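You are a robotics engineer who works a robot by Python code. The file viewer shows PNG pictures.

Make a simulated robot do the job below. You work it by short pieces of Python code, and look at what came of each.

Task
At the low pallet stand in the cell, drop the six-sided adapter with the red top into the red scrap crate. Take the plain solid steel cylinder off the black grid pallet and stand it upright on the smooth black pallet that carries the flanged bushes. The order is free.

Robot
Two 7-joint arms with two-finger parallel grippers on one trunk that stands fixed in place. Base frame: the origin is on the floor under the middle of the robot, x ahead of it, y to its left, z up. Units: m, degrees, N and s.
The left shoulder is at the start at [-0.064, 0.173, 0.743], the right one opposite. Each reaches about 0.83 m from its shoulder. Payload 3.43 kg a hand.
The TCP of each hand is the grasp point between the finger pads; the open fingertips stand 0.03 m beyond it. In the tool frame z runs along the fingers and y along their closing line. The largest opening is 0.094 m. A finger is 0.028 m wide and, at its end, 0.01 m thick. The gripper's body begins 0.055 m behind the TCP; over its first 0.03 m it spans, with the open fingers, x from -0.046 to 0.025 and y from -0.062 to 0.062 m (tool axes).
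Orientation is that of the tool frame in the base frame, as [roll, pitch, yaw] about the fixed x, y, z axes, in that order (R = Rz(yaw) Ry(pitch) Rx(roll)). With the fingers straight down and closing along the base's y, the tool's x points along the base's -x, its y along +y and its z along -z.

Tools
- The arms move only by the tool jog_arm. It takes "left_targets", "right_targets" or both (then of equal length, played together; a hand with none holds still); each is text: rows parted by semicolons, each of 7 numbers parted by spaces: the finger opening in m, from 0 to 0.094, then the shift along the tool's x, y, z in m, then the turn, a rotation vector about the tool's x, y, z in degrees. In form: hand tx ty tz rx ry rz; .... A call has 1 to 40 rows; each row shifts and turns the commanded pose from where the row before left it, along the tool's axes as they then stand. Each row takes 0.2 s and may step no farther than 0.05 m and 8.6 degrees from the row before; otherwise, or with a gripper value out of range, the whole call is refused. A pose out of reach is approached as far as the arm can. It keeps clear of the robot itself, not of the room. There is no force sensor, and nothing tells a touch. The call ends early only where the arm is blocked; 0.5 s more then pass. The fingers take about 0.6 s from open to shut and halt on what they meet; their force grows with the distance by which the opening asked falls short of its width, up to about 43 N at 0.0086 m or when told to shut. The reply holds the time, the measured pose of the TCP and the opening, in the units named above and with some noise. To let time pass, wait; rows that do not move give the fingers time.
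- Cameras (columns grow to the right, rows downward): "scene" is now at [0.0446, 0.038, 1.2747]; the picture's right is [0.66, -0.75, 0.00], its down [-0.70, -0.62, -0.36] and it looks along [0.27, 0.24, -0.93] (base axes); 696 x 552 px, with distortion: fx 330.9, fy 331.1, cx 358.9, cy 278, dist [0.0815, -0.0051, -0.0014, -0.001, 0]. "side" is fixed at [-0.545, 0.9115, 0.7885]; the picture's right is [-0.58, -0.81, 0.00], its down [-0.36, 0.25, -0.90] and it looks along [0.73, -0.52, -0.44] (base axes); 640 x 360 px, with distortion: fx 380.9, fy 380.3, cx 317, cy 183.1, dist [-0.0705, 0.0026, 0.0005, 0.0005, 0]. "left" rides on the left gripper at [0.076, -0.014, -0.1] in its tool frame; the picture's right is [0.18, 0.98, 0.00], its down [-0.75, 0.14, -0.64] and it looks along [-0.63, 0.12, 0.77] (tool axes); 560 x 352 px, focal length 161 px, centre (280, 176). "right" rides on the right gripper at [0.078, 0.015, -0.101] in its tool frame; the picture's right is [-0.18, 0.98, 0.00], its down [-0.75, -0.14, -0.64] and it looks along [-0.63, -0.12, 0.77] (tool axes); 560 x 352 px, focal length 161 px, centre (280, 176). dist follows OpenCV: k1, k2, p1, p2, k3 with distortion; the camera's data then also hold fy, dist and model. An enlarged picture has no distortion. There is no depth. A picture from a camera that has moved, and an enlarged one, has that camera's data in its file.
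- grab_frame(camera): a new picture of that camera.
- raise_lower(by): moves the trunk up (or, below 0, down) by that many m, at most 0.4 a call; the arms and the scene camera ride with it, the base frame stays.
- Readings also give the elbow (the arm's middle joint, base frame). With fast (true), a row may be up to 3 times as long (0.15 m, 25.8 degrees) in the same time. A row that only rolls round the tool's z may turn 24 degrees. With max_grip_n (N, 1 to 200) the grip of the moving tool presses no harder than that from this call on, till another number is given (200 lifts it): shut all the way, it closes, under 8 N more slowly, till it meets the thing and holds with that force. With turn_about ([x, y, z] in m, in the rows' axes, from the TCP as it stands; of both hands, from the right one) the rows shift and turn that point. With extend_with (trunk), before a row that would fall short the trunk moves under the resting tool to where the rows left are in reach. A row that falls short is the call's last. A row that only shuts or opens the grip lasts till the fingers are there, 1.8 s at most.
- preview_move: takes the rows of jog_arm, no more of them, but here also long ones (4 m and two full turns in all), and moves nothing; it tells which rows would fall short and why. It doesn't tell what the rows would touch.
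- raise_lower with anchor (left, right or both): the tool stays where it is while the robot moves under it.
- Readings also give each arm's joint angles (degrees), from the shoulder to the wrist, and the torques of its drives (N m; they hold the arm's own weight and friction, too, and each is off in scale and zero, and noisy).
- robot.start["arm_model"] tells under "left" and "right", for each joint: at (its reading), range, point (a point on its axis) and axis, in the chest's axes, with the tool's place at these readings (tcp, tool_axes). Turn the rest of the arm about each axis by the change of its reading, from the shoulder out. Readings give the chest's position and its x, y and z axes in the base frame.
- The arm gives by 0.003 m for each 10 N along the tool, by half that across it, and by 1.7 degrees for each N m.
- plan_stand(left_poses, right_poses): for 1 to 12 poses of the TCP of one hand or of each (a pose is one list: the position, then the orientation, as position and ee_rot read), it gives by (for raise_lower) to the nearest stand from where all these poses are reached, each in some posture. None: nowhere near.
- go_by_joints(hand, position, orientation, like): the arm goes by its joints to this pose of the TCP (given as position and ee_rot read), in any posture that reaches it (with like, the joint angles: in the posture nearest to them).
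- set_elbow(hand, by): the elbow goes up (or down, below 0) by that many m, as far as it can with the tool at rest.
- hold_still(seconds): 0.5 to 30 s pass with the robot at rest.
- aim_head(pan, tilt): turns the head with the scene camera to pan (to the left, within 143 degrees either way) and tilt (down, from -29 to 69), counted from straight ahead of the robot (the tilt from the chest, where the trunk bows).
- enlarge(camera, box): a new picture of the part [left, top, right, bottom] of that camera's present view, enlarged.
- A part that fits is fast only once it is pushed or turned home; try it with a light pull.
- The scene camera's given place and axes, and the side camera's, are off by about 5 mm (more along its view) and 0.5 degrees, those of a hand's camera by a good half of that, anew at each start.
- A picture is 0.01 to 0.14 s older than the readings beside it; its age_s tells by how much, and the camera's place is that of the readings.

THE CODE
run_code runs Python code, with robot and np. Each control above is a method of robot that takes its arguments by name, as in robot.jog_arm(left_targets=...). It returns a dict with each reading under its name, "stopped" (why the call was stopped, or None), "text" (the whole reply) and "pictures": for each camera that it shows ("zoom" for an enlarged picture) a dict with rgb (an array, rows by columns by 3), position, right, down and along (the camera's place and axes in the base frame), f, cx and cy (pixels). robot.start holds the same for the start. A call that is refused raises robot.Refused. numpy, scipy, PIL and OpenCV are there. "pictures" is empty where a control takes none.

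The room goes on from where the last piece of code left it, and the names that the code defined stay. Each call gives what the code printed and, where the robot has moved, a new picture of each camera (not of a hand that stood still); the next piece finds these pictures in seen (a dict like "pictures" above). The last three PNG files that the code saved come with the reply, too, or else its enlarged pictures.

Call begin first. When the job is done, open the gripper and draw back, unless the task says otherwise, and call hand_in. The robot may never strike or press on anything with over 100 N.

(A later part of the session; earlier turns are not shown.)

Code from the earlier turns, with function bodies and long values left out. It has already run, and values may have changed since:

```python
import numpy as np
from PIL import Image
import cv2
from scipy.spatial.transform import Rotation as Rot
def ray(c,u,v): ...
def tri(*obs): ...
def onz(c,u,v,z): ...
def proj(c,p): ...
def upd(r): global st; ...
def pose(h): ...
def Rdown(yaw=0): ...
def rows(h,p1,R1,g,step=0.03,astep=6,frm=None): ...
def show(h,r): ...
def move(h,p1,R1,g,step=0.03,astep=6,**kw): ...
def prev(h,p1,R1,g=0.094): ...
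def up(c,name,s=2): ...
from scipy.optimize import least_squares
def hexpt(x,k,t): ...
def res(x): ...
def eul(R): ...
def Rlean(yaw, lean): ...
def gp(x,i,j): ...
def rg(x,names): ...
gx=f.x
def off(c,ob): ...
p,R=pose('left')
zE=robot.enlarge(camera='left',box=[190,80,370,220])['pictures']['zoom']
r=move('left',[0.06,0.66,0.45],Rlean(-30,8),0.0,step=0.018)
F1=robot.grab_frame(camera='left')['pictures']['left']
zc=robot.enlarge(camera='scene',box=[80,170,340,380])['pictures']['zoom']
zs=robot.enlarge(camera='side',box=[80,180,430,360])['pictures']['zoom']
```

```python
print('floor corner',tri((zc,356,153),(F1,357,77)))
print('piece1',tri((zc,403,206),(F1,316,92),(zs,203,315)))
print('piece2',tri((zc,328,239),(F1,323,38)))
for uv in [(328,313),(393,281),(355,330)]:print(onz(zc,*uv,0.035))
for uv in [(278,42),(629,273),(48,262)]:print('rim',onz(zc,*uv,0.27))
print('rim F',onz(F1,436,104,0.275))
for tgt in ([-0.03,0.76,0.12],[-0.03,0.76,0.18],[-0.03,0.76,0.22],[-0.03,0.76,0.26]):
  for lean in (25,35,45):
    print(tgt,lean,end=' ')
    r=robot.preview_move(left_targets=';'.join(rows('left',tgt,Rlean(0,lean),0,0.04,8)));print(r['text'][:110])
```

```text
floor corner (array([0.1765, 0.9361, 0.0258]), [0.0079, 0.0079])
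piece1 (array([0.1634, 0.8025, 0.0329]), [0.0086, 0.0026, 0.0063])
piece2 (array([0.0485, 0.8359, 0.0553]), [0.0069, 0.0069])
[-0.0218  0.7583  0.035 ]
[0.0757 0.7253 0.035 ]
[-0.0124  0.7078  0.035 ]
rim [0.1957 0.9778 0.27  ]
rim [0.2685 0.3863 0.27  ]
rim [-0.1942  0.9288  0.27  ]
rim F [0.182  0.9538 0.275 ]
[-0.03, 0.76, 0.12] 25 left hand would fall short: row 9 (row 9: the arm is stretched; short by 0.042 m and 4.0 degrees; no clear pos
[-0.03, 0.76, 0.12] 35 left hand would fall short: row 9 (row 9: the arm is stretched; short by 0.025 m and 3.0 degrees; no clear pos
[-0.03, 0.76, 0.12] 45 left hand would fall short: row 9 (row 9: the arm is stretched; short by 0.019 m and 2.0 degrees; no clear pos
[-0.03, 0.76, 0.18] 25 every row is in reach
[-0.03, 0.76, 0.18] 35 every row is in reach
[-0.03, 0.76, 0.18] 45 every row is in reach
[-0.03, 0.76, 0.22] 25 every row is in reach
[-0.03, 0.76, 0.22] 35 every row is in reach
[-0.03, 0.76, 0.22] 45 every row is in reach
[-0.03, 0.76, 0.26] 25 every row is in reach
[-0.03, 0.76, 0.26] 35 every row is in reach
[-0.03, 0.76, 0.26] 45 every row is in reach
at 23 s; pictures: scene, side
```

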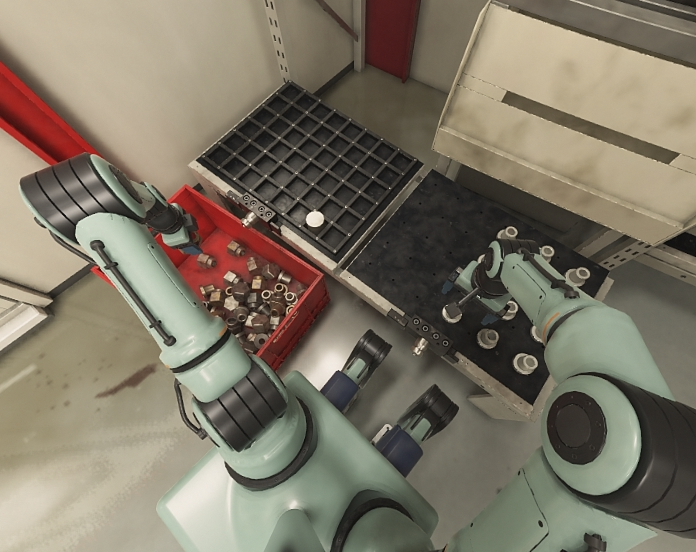

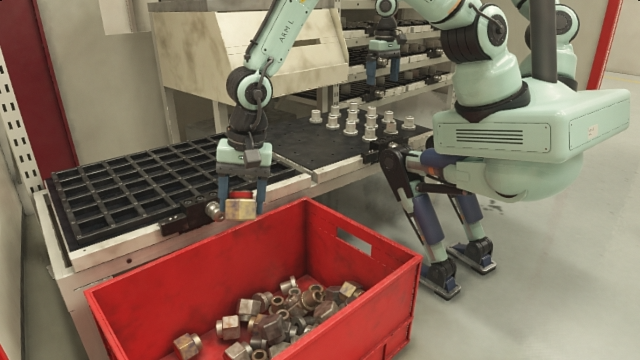

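```python
def Rout(yaw,lean):
    return Rdown(yaw)@Rot.from_euler('y',lean,degrees=True).as_matrix()
Rc=Rout(-90,35);print(Rc)
for tgt in ([-0.06,0.82,0.38],[-0.06,0.82,0.24],[-0.06,0.82,0.21],[-0.06,0.82,0.19]):
    r=robot.preview_move(left_targets=';'.join(rows('left',tgt,Rc,0,0.04,8)));print(tgt,r['text'][:150])
```

```text
[[ 0.      1.      0.    ]
 [ 0.8192 -0.      0.5736]
 [ 0.5736  0.     -0.8192]]
[-0.06, 0.82, 0.38] every row is in reach
[-0.06, 0.82, 0.24] every row is in reach
[-0.06, 0.82, 0.21] left hand would fall short: row 9 (row 9: the arm is stretched; short by 0.013 m and 3.0 degrees; no clear posture reaches the last pose from here; wi
[-0.06, 0.82, 0.19] left hand would fall short: row 9 (row 9: the arm is stretched; short by 0.029 m and 6.0 degrees; no clear posture reaches the last pose from here; wi
at 23 s; pictures: scene, side
```

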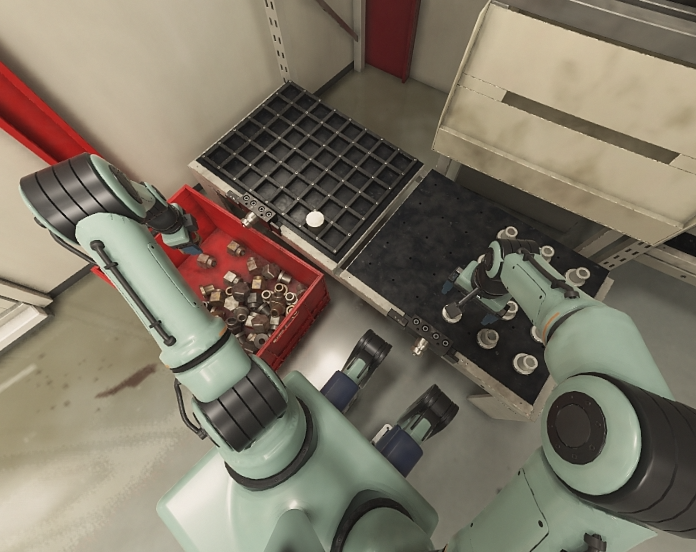

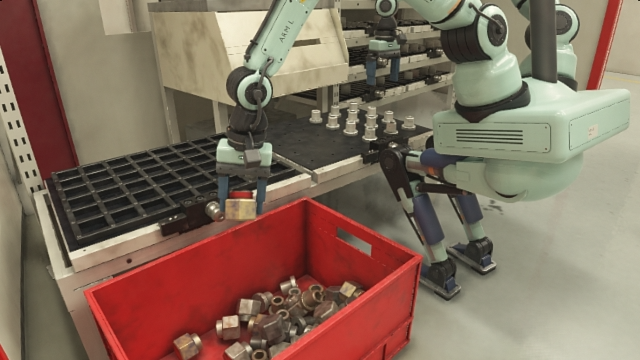

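```python
r=move('left',[-0.05,0.80,0.38],Rc,0.0,step=0.015,astep=4)
print(r['left_joint angles'],r['left_elbow'])
G1=robot.grab_frame(camera='left')['pictures']['left']
im=G1['rgb'].copy()
for xx in(-0.1,-0.05,0):
  for yy in (0.8,0.85,0.9):
    q=proj(G1,[xx,yy,0.015]);cv2.circle(im,tuple(int(a) for a in q),2,(0,255,0),-1)
Image.fromarray(im).resize((1120,704),Image.LANCZOS).save('a.png')
zc=robot.enlarge(camera='scene',box=[80,170,340,380])['pictures']['zoom'];up(zc,'b.png',1)
```

```text
left t 27.4 pos [-0.0511, 0.7986, 0.3787] rot [179.9, -34.5, 90.4] w 0.0576 stopped None
[91.0, 54.3, 11.7, 73.1, -30.2, -2.5, -145.9] [-0.0423, 0.4945, 0.7807]
at 27 s; pictures: scene, left, side, a.png, b.png
```

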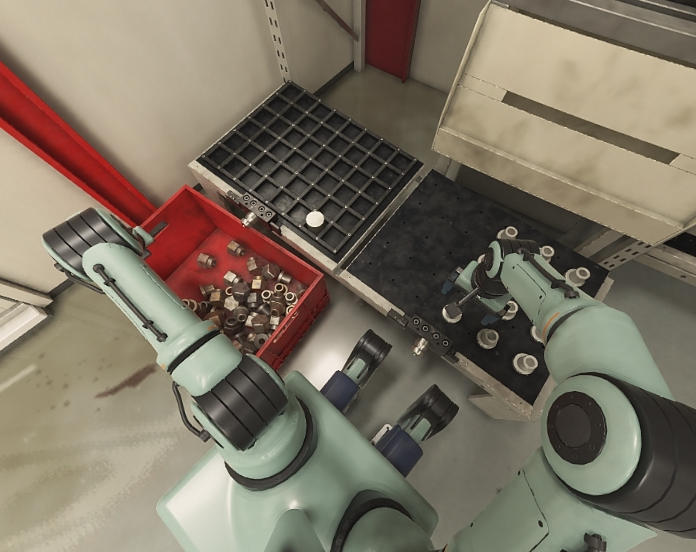

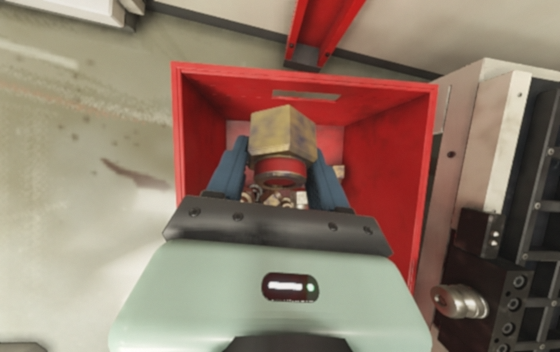

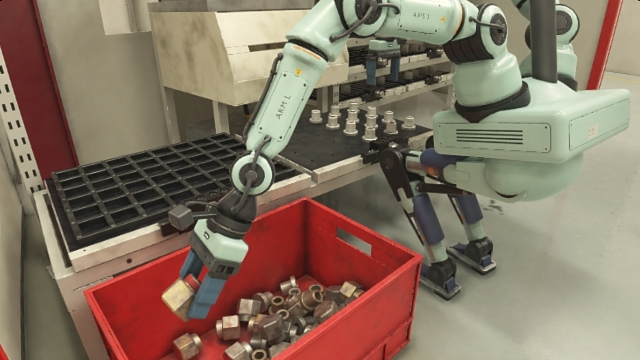

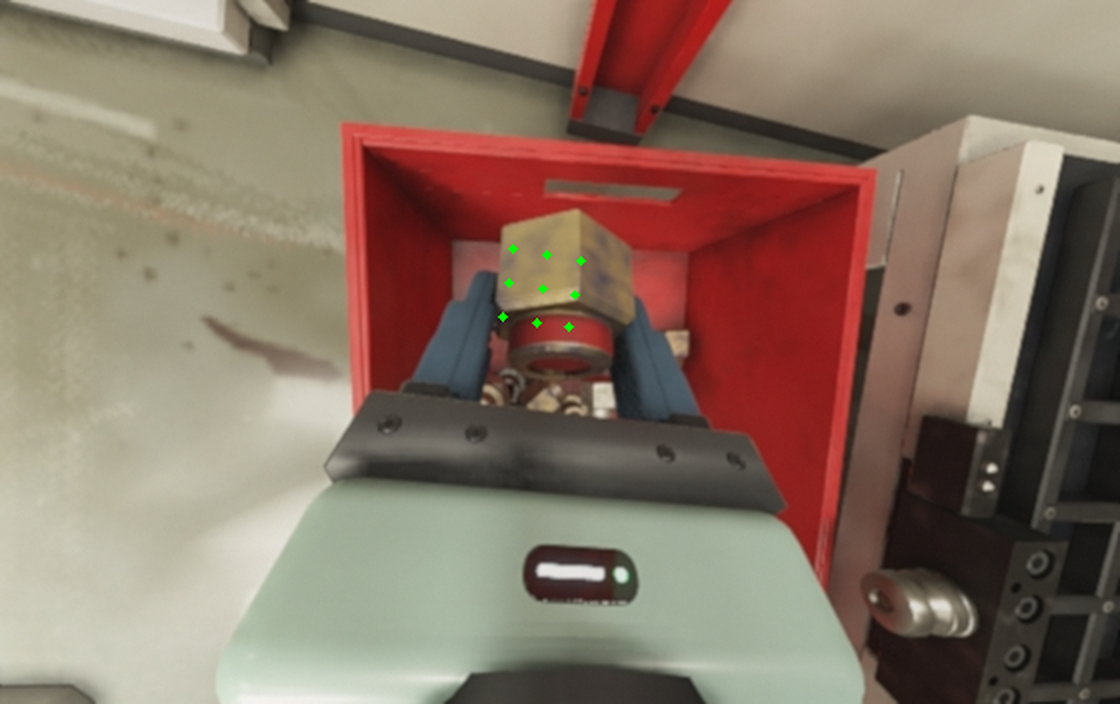

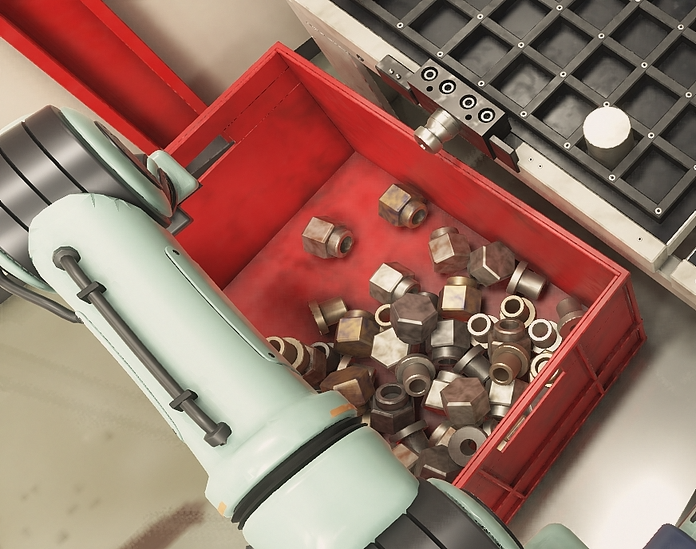

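```python
prev('left',[-0.065,0.82,0.235],Rc,0)
r=move('left',[-0.065,0.82,0.24],Rc,0.0,step=0.01,astep=4)
print(r['left_joint angles'],r['left_elbow'],r['left_joint torques'])
```

```text
every row is in reach
left t 31.6 pos [-0.0646, 0.8237, 0.2417] rot [179.9, -35.1, 89.9] w 0.0576 stopped None
[90.2, 88.8, 31.5, 27.7, -39.4, 10.9, -158.6] [-0.0774, 0.4692, 0.5935] [6.43, -19.53, 1.12, -7.35, -0.21, -1.87, -0.13]
at 32 s; pictures: scene, left, side
```

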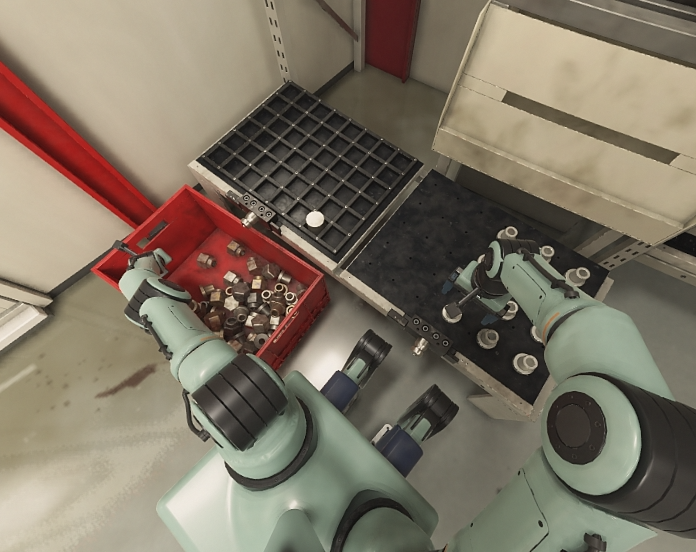

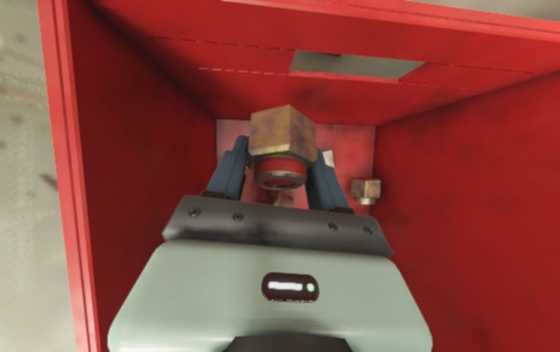

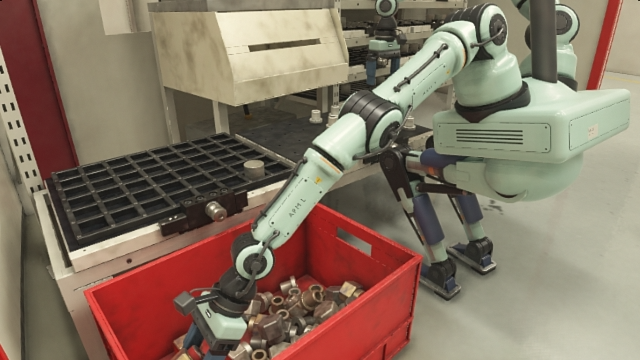

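```python
r=upd(robot.jog_arm(left_targets='0.094 0 0 0 0 0 0;0.094 0 0 0 0 0 0'));show('left',r)
r=upd(robot.hold_still(seconds=1.5))
H1=robot.grab_frame(camera='left')['pictures']['left'];up(H1,'a.png')
r=move('left',[-0.04,0.77,0.42],Rc,0.094,step=0.02)
zc2=robot.enlarge(camera='scene',box=[80,170,340,380])['pictures']['zoom'];up(zc2,'b.png',1)
```

```text
left t 33.2 pos [-0.0638, 0.8231, 0.2405] rot [179.9, -35.1, 89.9] w 0.0939 stopped None
left t 37.4 pos [-0.0394, 0.7693, 0.4216] rot [180.0, -35.1, 89.9] w 0.0939 stopped None
at 37 s; pictures: scene, left, side, a.png, b.png
```

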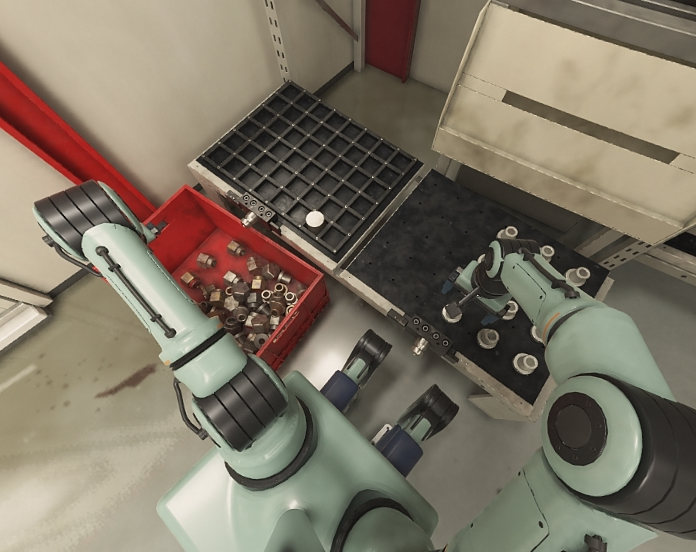

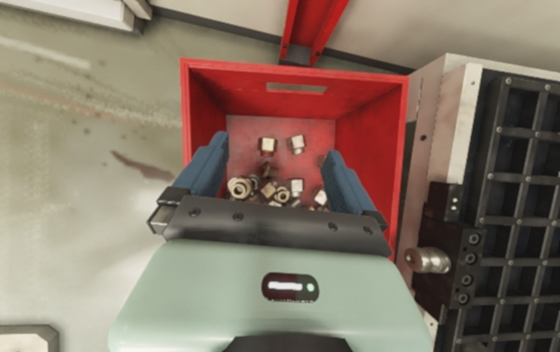

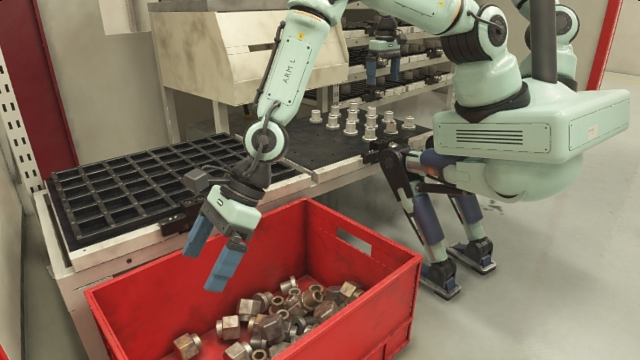

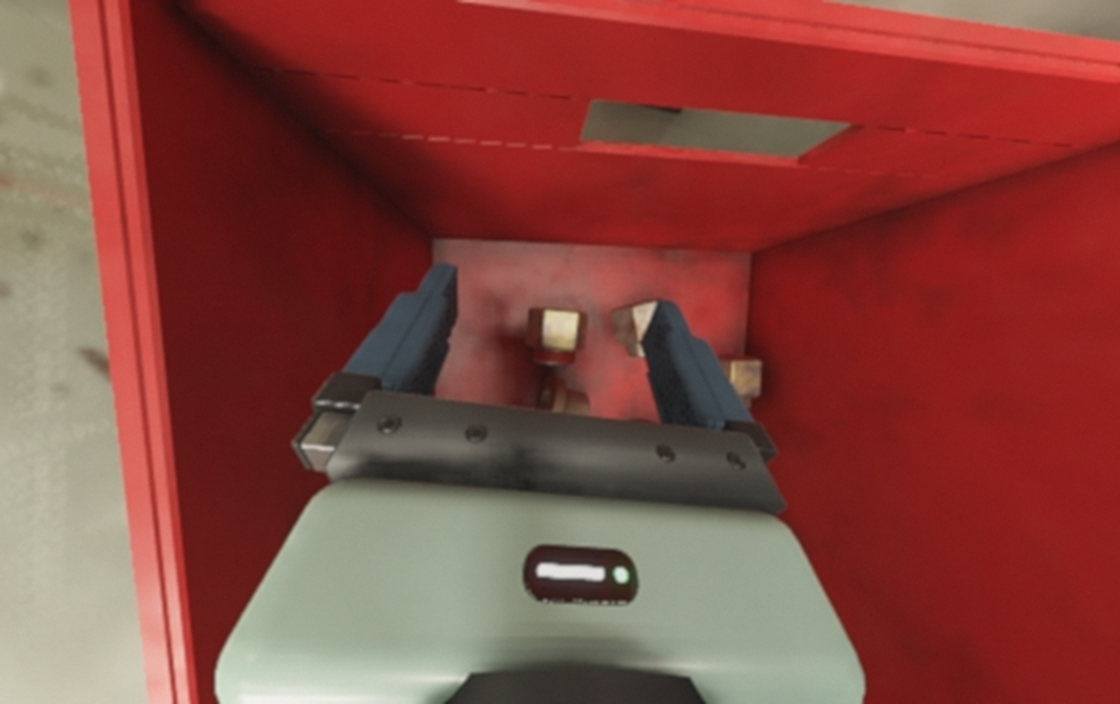

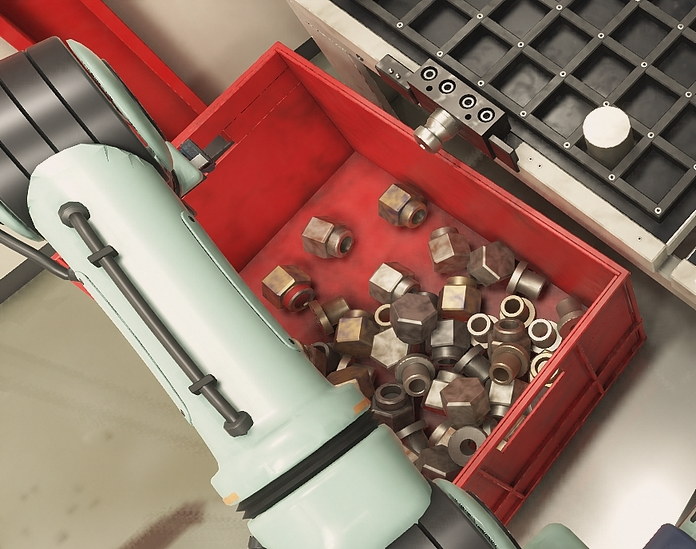

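```python
r=move('left',[0.10,0.62,0.52],Rdown(-25),0.094,step=0.025,astep=5)
r=move('left',[0.351,0.49,0.50],Rdown(0),0.094,step=0.025,astep=5)
r=move('left',[0.351,0.49,0.43],Rdown(0),0.085,step=0.015,astep=5)
r=upd(robot.hold_still(seconds=0.5));show('left',r);print(r['left_joint torques'])
zI=robot.enlarge(camera='left',box=[190,70,370,210])['pictures']['zoom'];up(zI,'a.png')
zs=robot.enlarge(camera='side',box=[200,115,310,195])['pictures']['zoom'];up(zs,'b.png')
```

```text
left t 41.3 pos [0.099, 0.6195, 0.5189] rot [179.7, -0.2, 155.0] w 0.0939 stopped None
left t 44.3 pos [0.3513, 0.4923, 0.5021] rot [-179.7, -0.4, -179.6] w 0.0939 stopped None
left t 45.9 pos [0.3519, 0.4899, 0.429] rot [179.9, 0.1, 180.0] w 0.085 stopped None
left t 46.4 pos [0.3517, 0.4897, 0.4288] rot [179.9, 0.0, 180.0] w 0.085 stopped None
[-3.7, -15.61, 0.24, -3.76, -0.08, -0.11, -0.08]
at 46 s; pictures: scene, left, side, a.png, b.png
```

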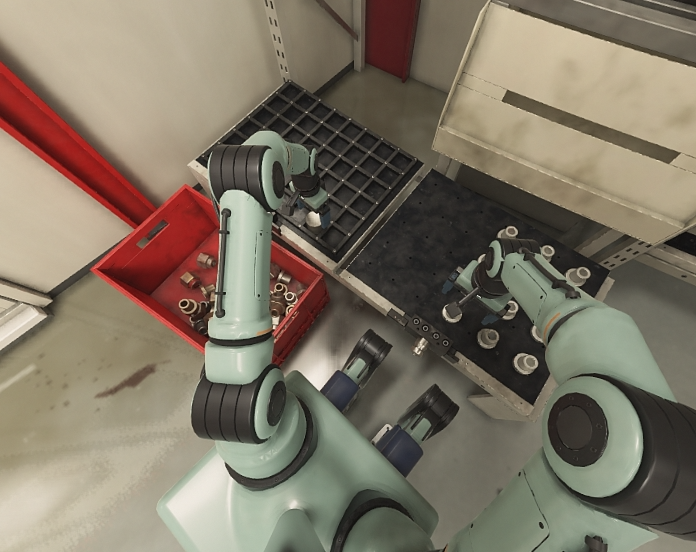

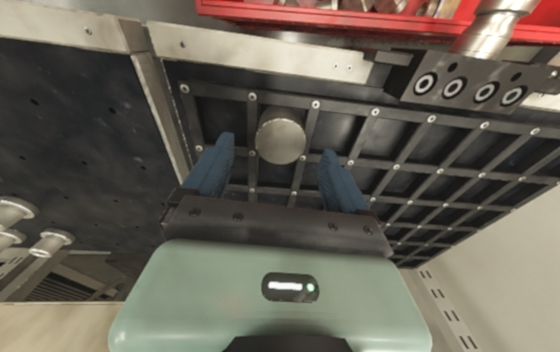

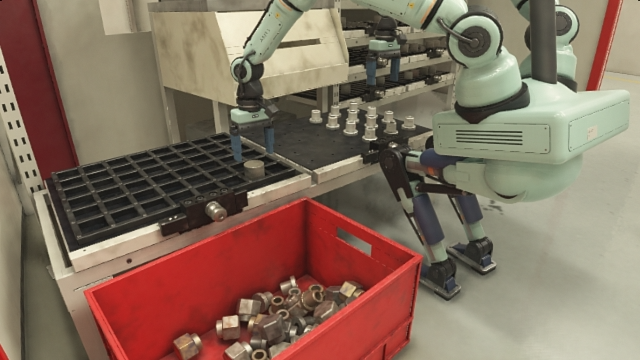

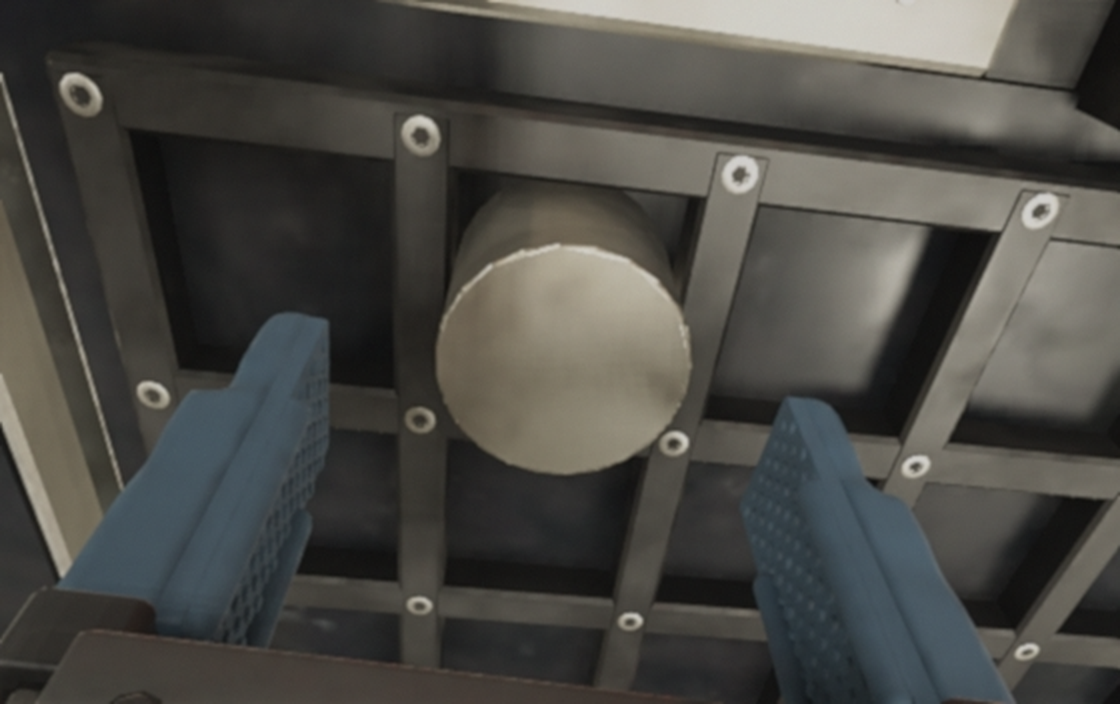

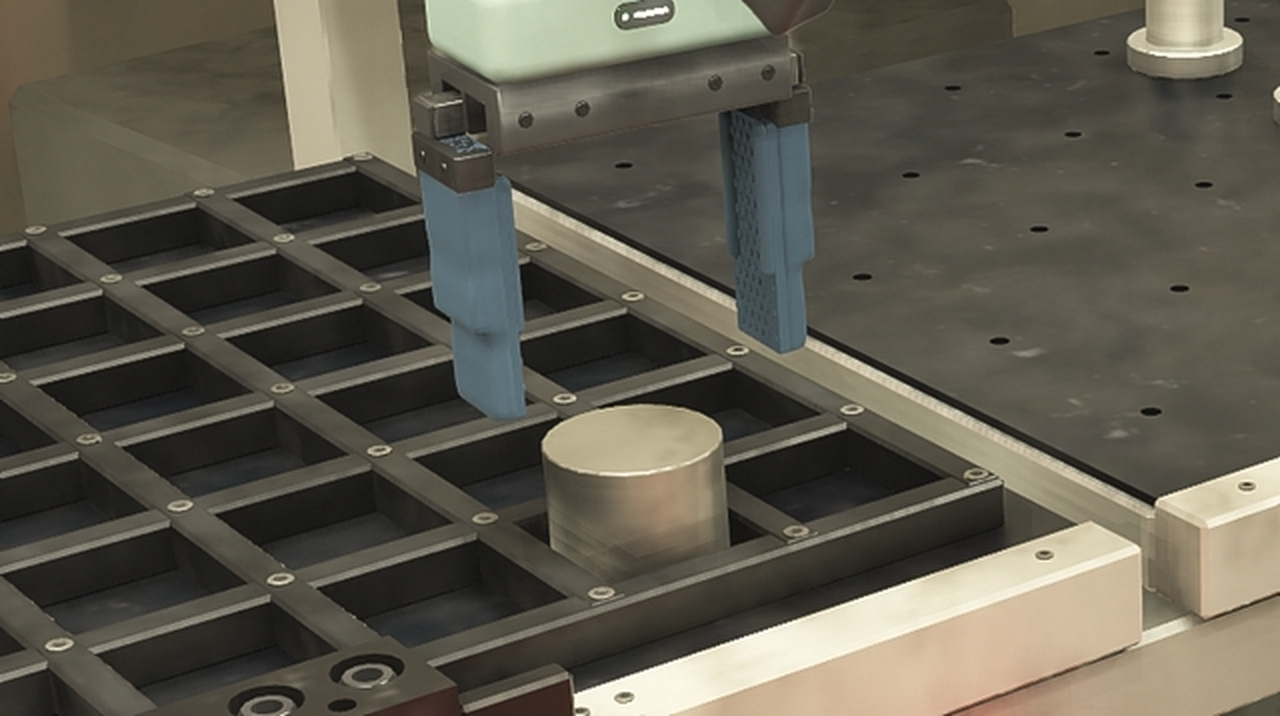

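```python
d,e=off(zI,[(0,-1,81,93),(0,0,420,134),(0,1,740,174),(0,2,1040,210),(1,-1,152,394),(1,0,419,419),(1,1,674,442),(1,2,915,466),(2,0,418,605),(2,1,630,621),(2,3,1027,652)]);print(d,e)
rim=[(436,356),(691,356),(560,245),(565,474),(490,266),(645,272),(480,448),(655,440)]
for z in (0.364,0.367,0.370):
    pts=np.array([onz(zI,u/2,v/2,z+d[2]) for u,v in rim]);cf=least_squares(lambda q:np.hypot(pts[:,0]-q[0],pts[:,1]-q[1])-q[2],[.357,.49,.027]);print(z,cf.x)
r=move('left',[0.3515,0.490,0.392],Rdown(0),0.085,step=0.01)
print(r['left_joint torques'])
r=move('left',[0.3515,0.490,0.381],Rdown(0),0.085,step=0.004)
r=upd(robot.hold_still(seconds=0.5));show('left',r);print(r['left_joint torques'])
zI2=robot.enlarge(camera='left',box=[190,80,370,220])['pictures']['zoom'];up(zI2,'a.png')
zs=robot.enlarge(camera='side',box=[200,115,310,195])['pictures']['zoom'];up(zs,'b.png')
```

```text
[0.0005 0.0005 0.0018] 0.4324601162860168
0.364 [0.3611 0.4909 0.0285]
0.367 [0.3595 0.4906 0.028 ]
0.37 [0.3579 0.4903 0.0275]
left t 47.6 pos [0.351, 0.4899, 0.3926] rot [-179.7, 0.2, 179.6] w 0.085 stopped None
[-3.18, -15.11, 0.36, -3.67, -0.06, -0.23, -0.09]
left t 48.8 pos [0.3524, 0.4905, 0.3797] rot [-179.8, 0.2, -180.0] w 0.085 stopped None
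left t 49.3 pos [0.3524, 0.4904, 0.3796] rot [-179.8, 0.2, -180.0] w 0.085 stopped None
[-3.36, -15.47, 0.16, -3.44, -0.07, -0.11, -0.11]
at 49 s; pictures: scene, left, side, a.png, b.png
```

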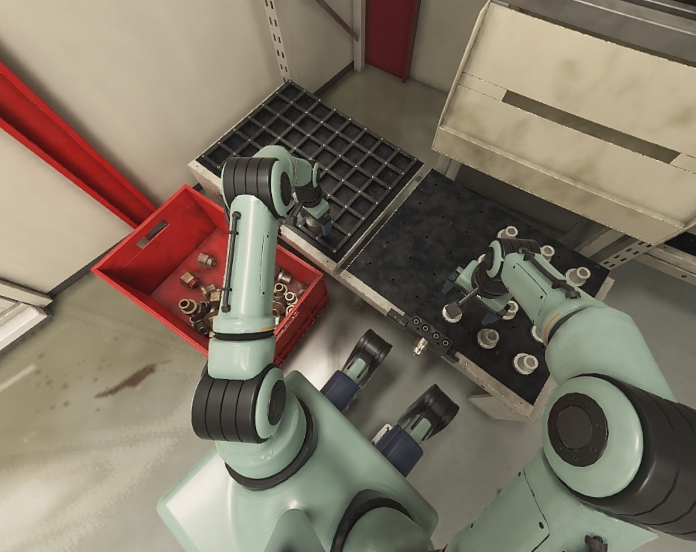

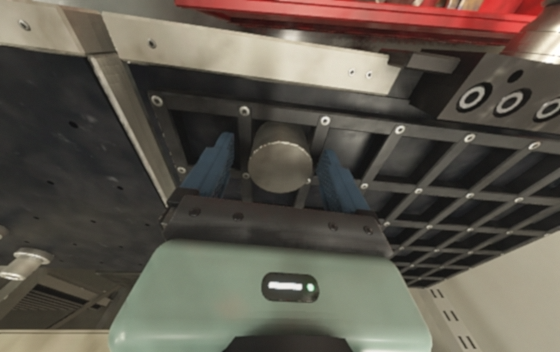

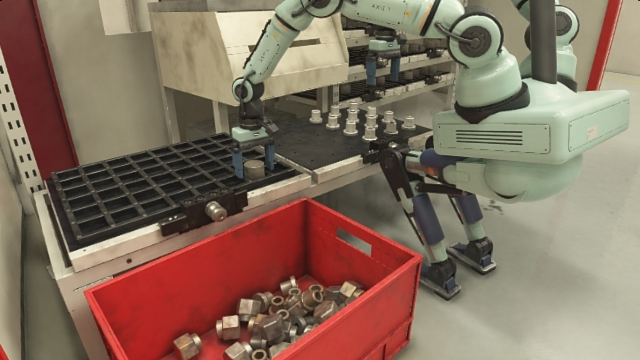

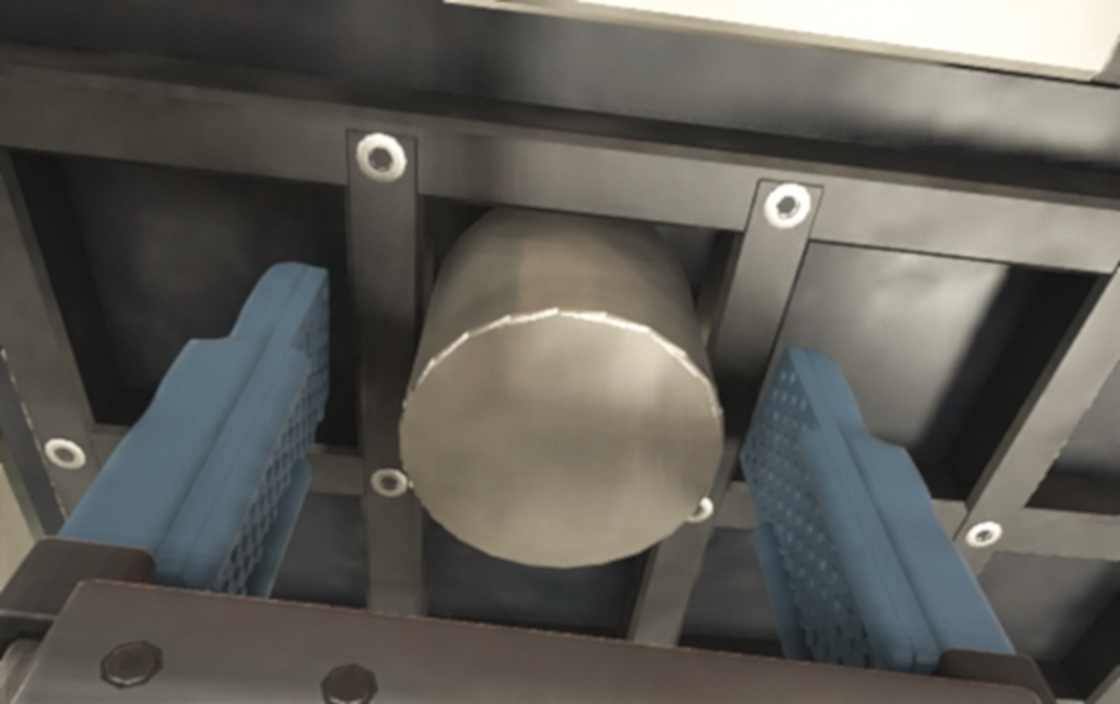

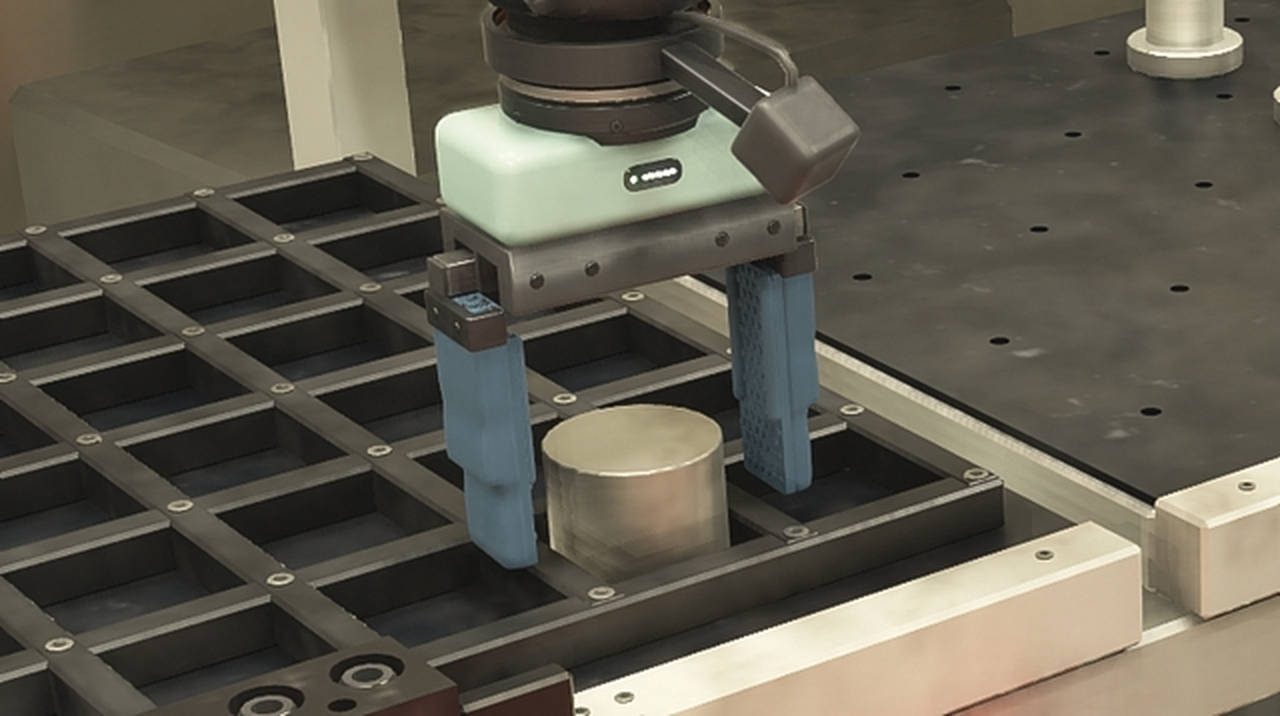

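```python
r=upd(robot.jog_arm(left_targets='0.075 0 0 -0.0005 0 0 0;0.065 0 0 0 0 0 0;0.056 0 0 0 0 0 0;0.0 0 0 0 0 0 0;0 0 0 0 0 0 0'));show('left',r)
r=upd(robot.hold_still(seconds=0.5));show('left',r);print(r['left_joint torques'])
zgrip=pose('left')[0][2]
zI3=robot.enlarge(camera='left',box=[190,80,370,220])['pictures']['zoom'];up(zI3,'c.png',1)
if 0.048<r['left_gripper_width']<0.06:
    r=upd(robot.jog_arm(left_targets=';'.join(['0 0 0 -0.004 0 0 0']*9)))
    r=upd(robot.hold_still(seconds=0.7));show('left',r);print(r['left_joint torques'])
zI4=robot.enlarge(camera='left',box=[190,80,370,220])['pictures']['zoom'];up(zI4,'a.png',1)
zs=robot.enlarge(camera='side',box=[200,115,310,195])['pictures']['zoom'];up(zs,'b.png')
```

```text
left t 51.2 pos [0.3526, 0.4912, 0.3816] rot [179.7, -0.1, -179.7] w 0.0554 stopped None
left t 51.7 pos [0.3526, 0.4912, 0.3816] rot [179.8, -0.1, -179.7] w 0.0554 stopped None
[-4.81, -14.98, 0.78, -2.74, 0.14, 0.41, -0.07]
left t 55.0 pos [0.3516, 0.4891, 0.4154] rot [179.8, 0.1, -179.7] w 0.0001 stopped None
[-3.48, -15.28, 0.12, -3.83, -0.08, -0.1, -0.07]
at 55 s; pictures: scene, left, side, c.png, a.png, b.png
```

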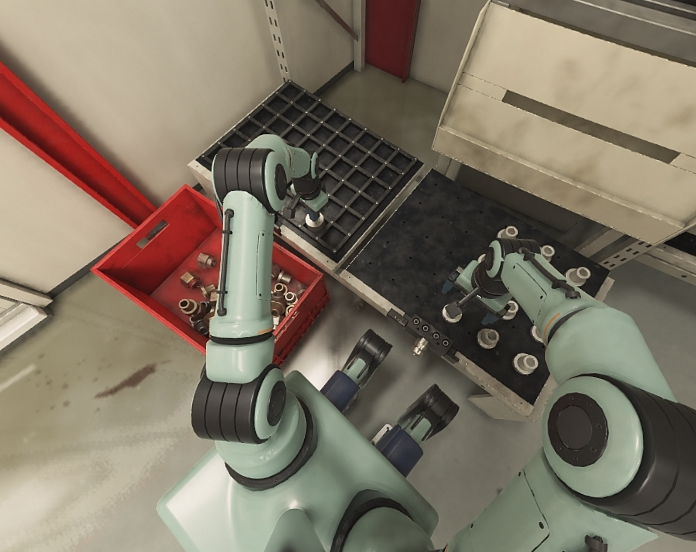

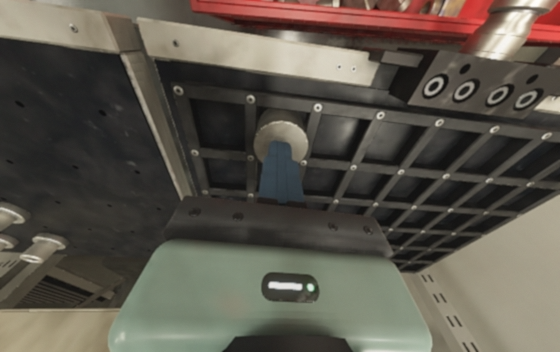

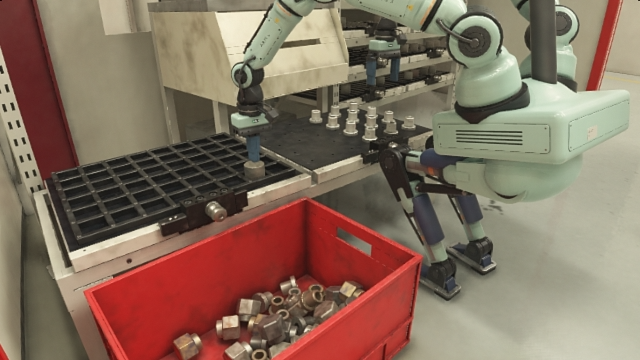

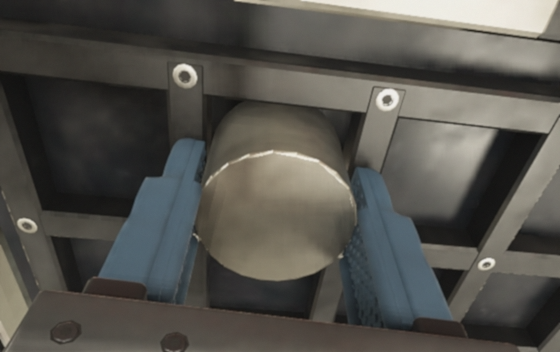

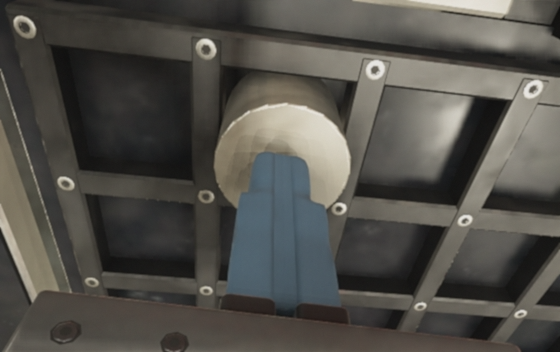

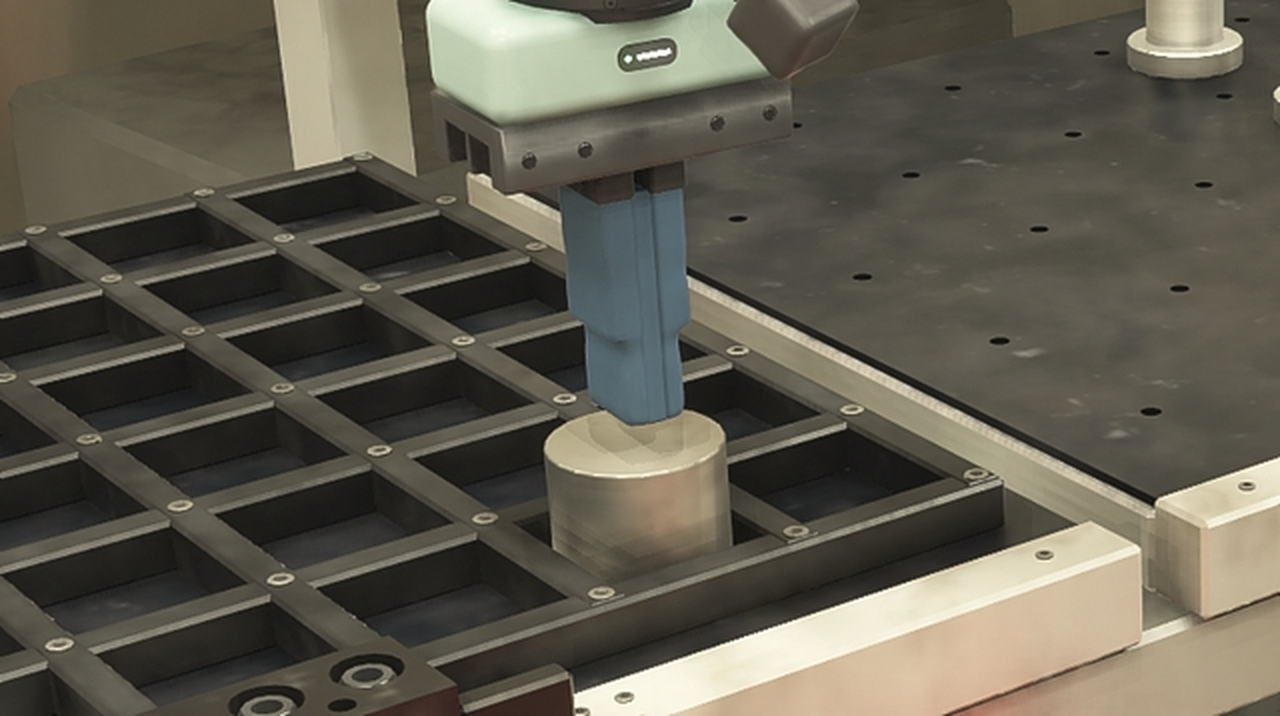

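```python
r=upd(robot.jog_arm(left_targets='0.08 0 0 -0.003 0 0 0;0.08 0 0 0 0 0 0;0.08 0 0 0 0 0 0'))
r=upd(robot.hold_still(seconds=0.5));show('left',r)
zJ=robot.enlarge(camera='left',box=[190,70,370,210])['pictures']['zoom'];up(zJ,'a.png')
zs=robot.enlarge(camera='side',box=[225,140,285,195])['pictures']['zoom'];up(zs,'b.png')
up(zI3,'c.png',2)
```

```text
left t 56.2 pos [0.3517, 0.489, 0.4204] rot [179.8, 0.2, -179.7] w 0.0801 stopped None
at 56 s; pictures: scene, left, side, a.png, b.png, c.png
```

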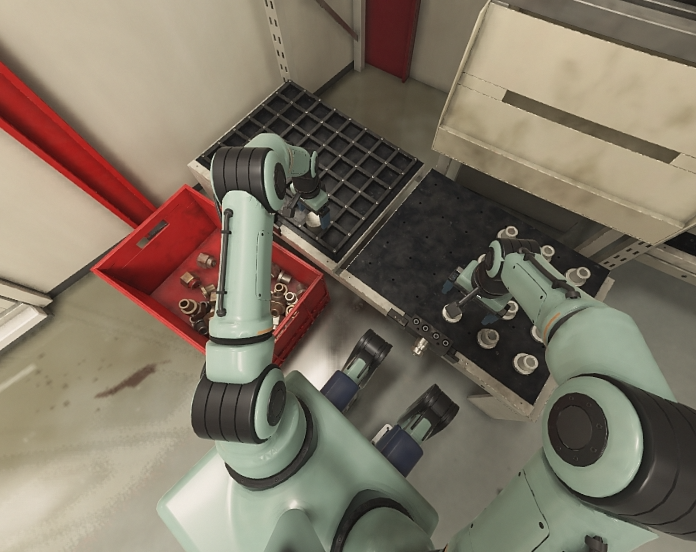

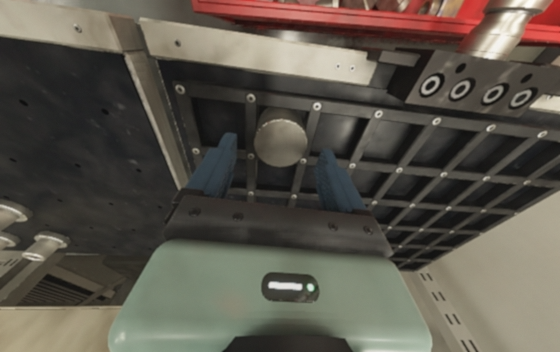

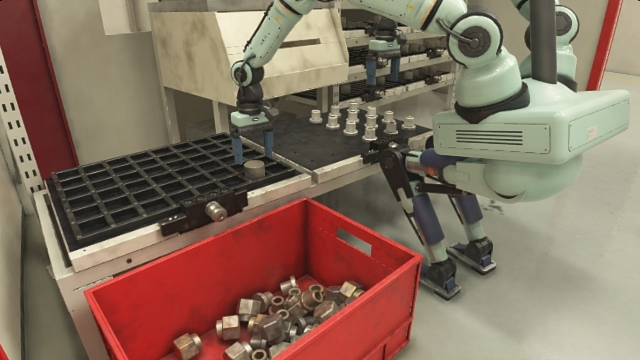

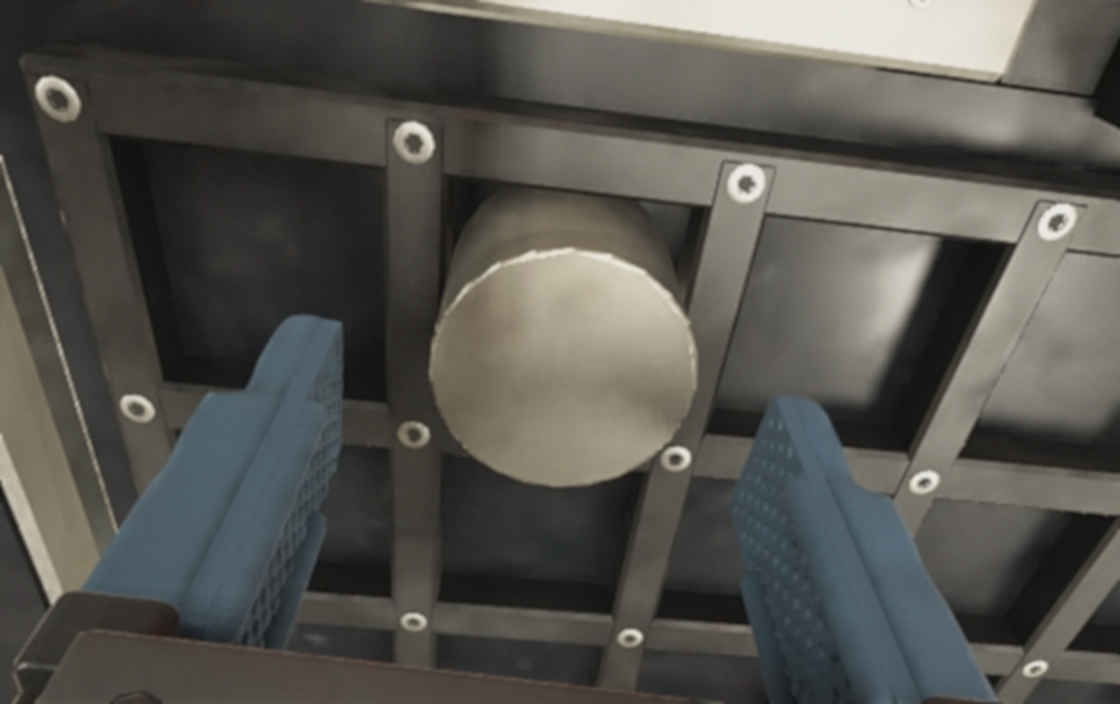

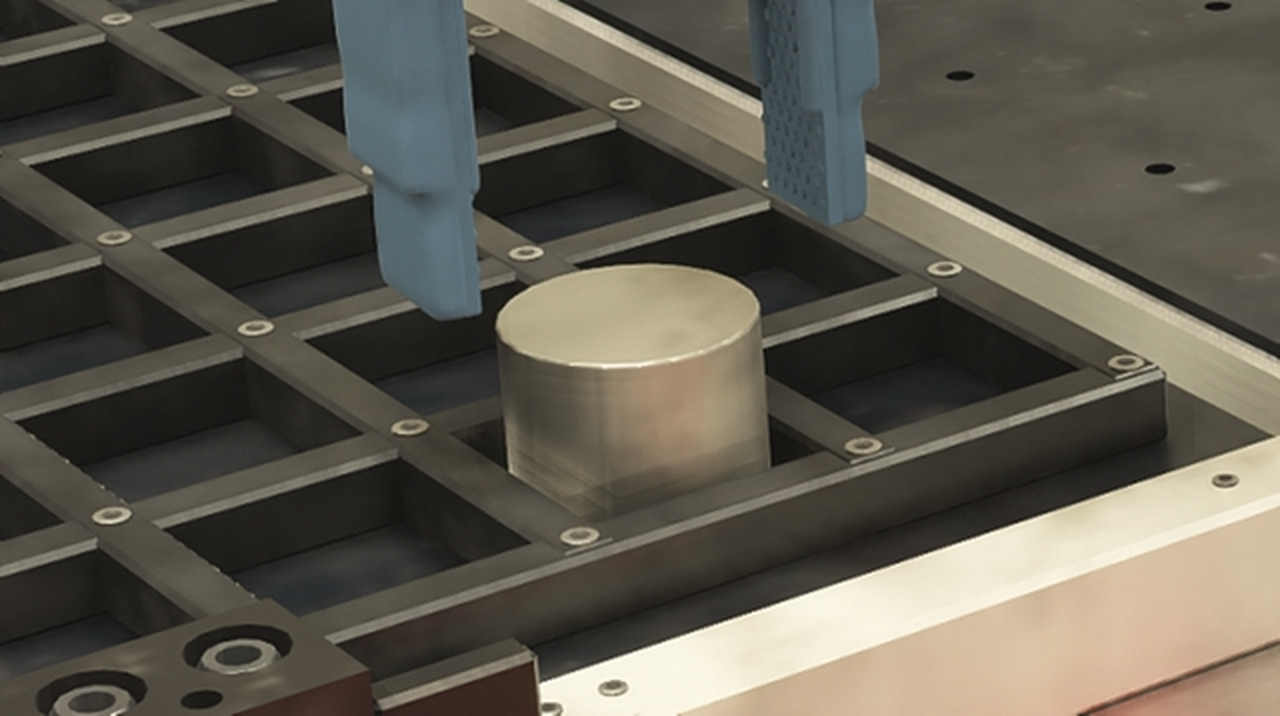

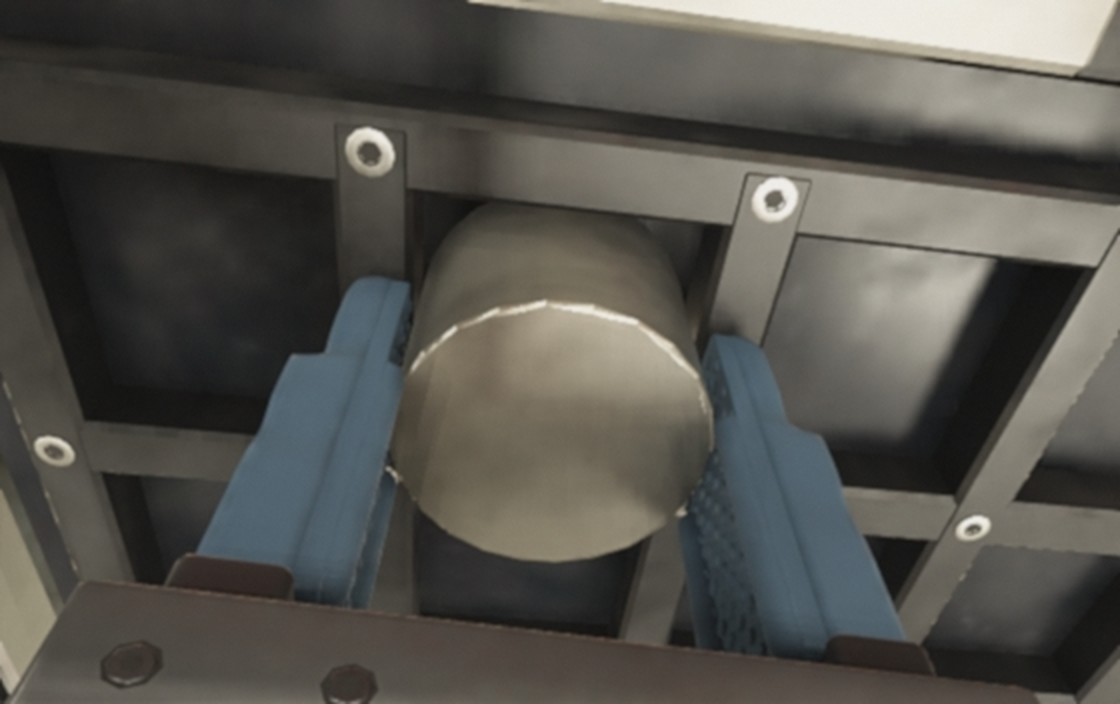

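```python
d,e=off(zJ,[(0,-1,58,99),(0,0,414,142),(0,1,747,183),(0,2,1057,220),(1,-1,136,408),(1,0,413,434),(1,1,676,458),(1,2,924,482),(2,0,413,622),(2,1,630,637),(2,3,1035,668)]);print(d,e)
rim=[(430,366),(697,366),(565,249),(565,487),(492,268),(650,276)]
pts=np.array([onz(zJ,u/2,v/2,0.367+d[2]) for u,v in rim]);cf=least_squares(lambda q:np.hypot(pts[:,0]-q[0],pts[:,1]-q[1])-q[2],[.357,.49,.027]);print(cf.x, 'cell centre',(gp(gx,0,0)+gp(gx,1,1))/2+d)
r=move('left',[0.3515,0.4895,0.388],Rdown(0),0.07,step=0.01)
r=upd(robot.hold_still(seconds=0.5));show('left',r);print(r['left_joint torques'])
r=move('left',[0.3515,0.4895,0.380],Rdown(0),0.07,step=0.003)
r=upd(robot.hold_still(seconds=0.5));show('left',r);print(r['left_joint torques'])
r=upd(robot.jog_arm(left_targets='0.062 0 0 0 0 0 0;0.056 0 0 0 0 0 0;0.0 0 0 0 0 0 0;0 0 0 0 0 0 0',max_grip_n=200))
r=upd(robot.hold_still(seconds=1.0));show('left',r);print(r['left_joint torques'])
fr=[]
def snap():
    fr.append(robot.enlarge(camera='side',box=[230,140,280,190])['pictures']['zoom']['rgb'][:,140:500])
snap()
for i in range(5):
    r=upd(robot.jog_arm(left_targets='0 0 0 -0.002 0 0 0'))
    r=upd(robot.hold_still(seconds=0.5));show('left',r);print(r['left_joint torques']);snap()
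Image.fromarray(np.vstack([np.hstack(fr[:3]),np.hstack(fr[3:])])).save('a.png')
```

```text
[0.0009 0.001  0.0014] 0.6246386545027343
[0.3579 0.491  0.0279] cell centre [0.3583 0.4909 0.3394]
left t 57.6 pos [0.3509, 0.4902, 0.3873] rot [-179.9, -0.1, 179.7] w 0.0701 stopped None
left t 58.1 pos [0.351, 0.4902, 0.3874] rot [-179.9, -0.1, 179.7] w 0.0701 stopped None
[-3.6, -15.59, 0.22, -3.45, -0.09, -0.11, -0.07]
left t 59.3 pos [0.3514, 0.4893, 0.3795] rot [180.0, 0.0, 180.0] w 0.0701 stopped None
left t 59.8 pos [0.3513, 0.4895, 0.3793] rot [180.0, 0.0, 180.0] w 0.0701 stopped None
[-3.6, -15.55, 0.11, -3.27, -0.08, -0.13, -0.1]
left t 62.2 pos [0.3516, 0.4911, 0.3805] rot [179.9, 0.0, 180.0] w 0.0553 stopped None
[-6.24, -15.09, 1.4, -2.74, 0.26, 0.3, -0.05]
left t 63.3 pos [0.3516, 0.4911, 0.3805] rot [179.7, 0.0, -179.9] w 0.0553 stopped None
[-6.27, -16.46, 1.34, -3.11, 0.22, 0.5, -0.06]
left t 64.1 pos [0.3515, 0.491, 0.3806] rot [179.6, 0.0, -179.9] w 0.0553 stopped None
[-6.42, -17.2, 1.29, -3.32, 0.26, 0.57, -0.08]
left t 65.2 pos [0.3514, 0.491, 0.3806] rot [179.5, 0.1, 179.8] w 0.0553 stopped None
[-5.25, -18.74, 0.96, -3.85, 0.14, 0.84, -0.01]
left t 66.4 pos [0.3509, 0.49, 0.3834] rot [179.5, 0.2, 179.8] w 0.0553 stopped None
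[-5.24, -18.66, 0.96, -3.48, 0.13, 0.99, -0.03]
left t 67.5 pos [0.3501, 0.4904, 0.3849] rot [179.5, 0.2, 179.8] w 0.0553 stopped None
[-5.42, -18.46, 0.7, -3.45, 0.16, 1.0, -0.02]
at 68 s; pictures: scene, left, side, a.png
```

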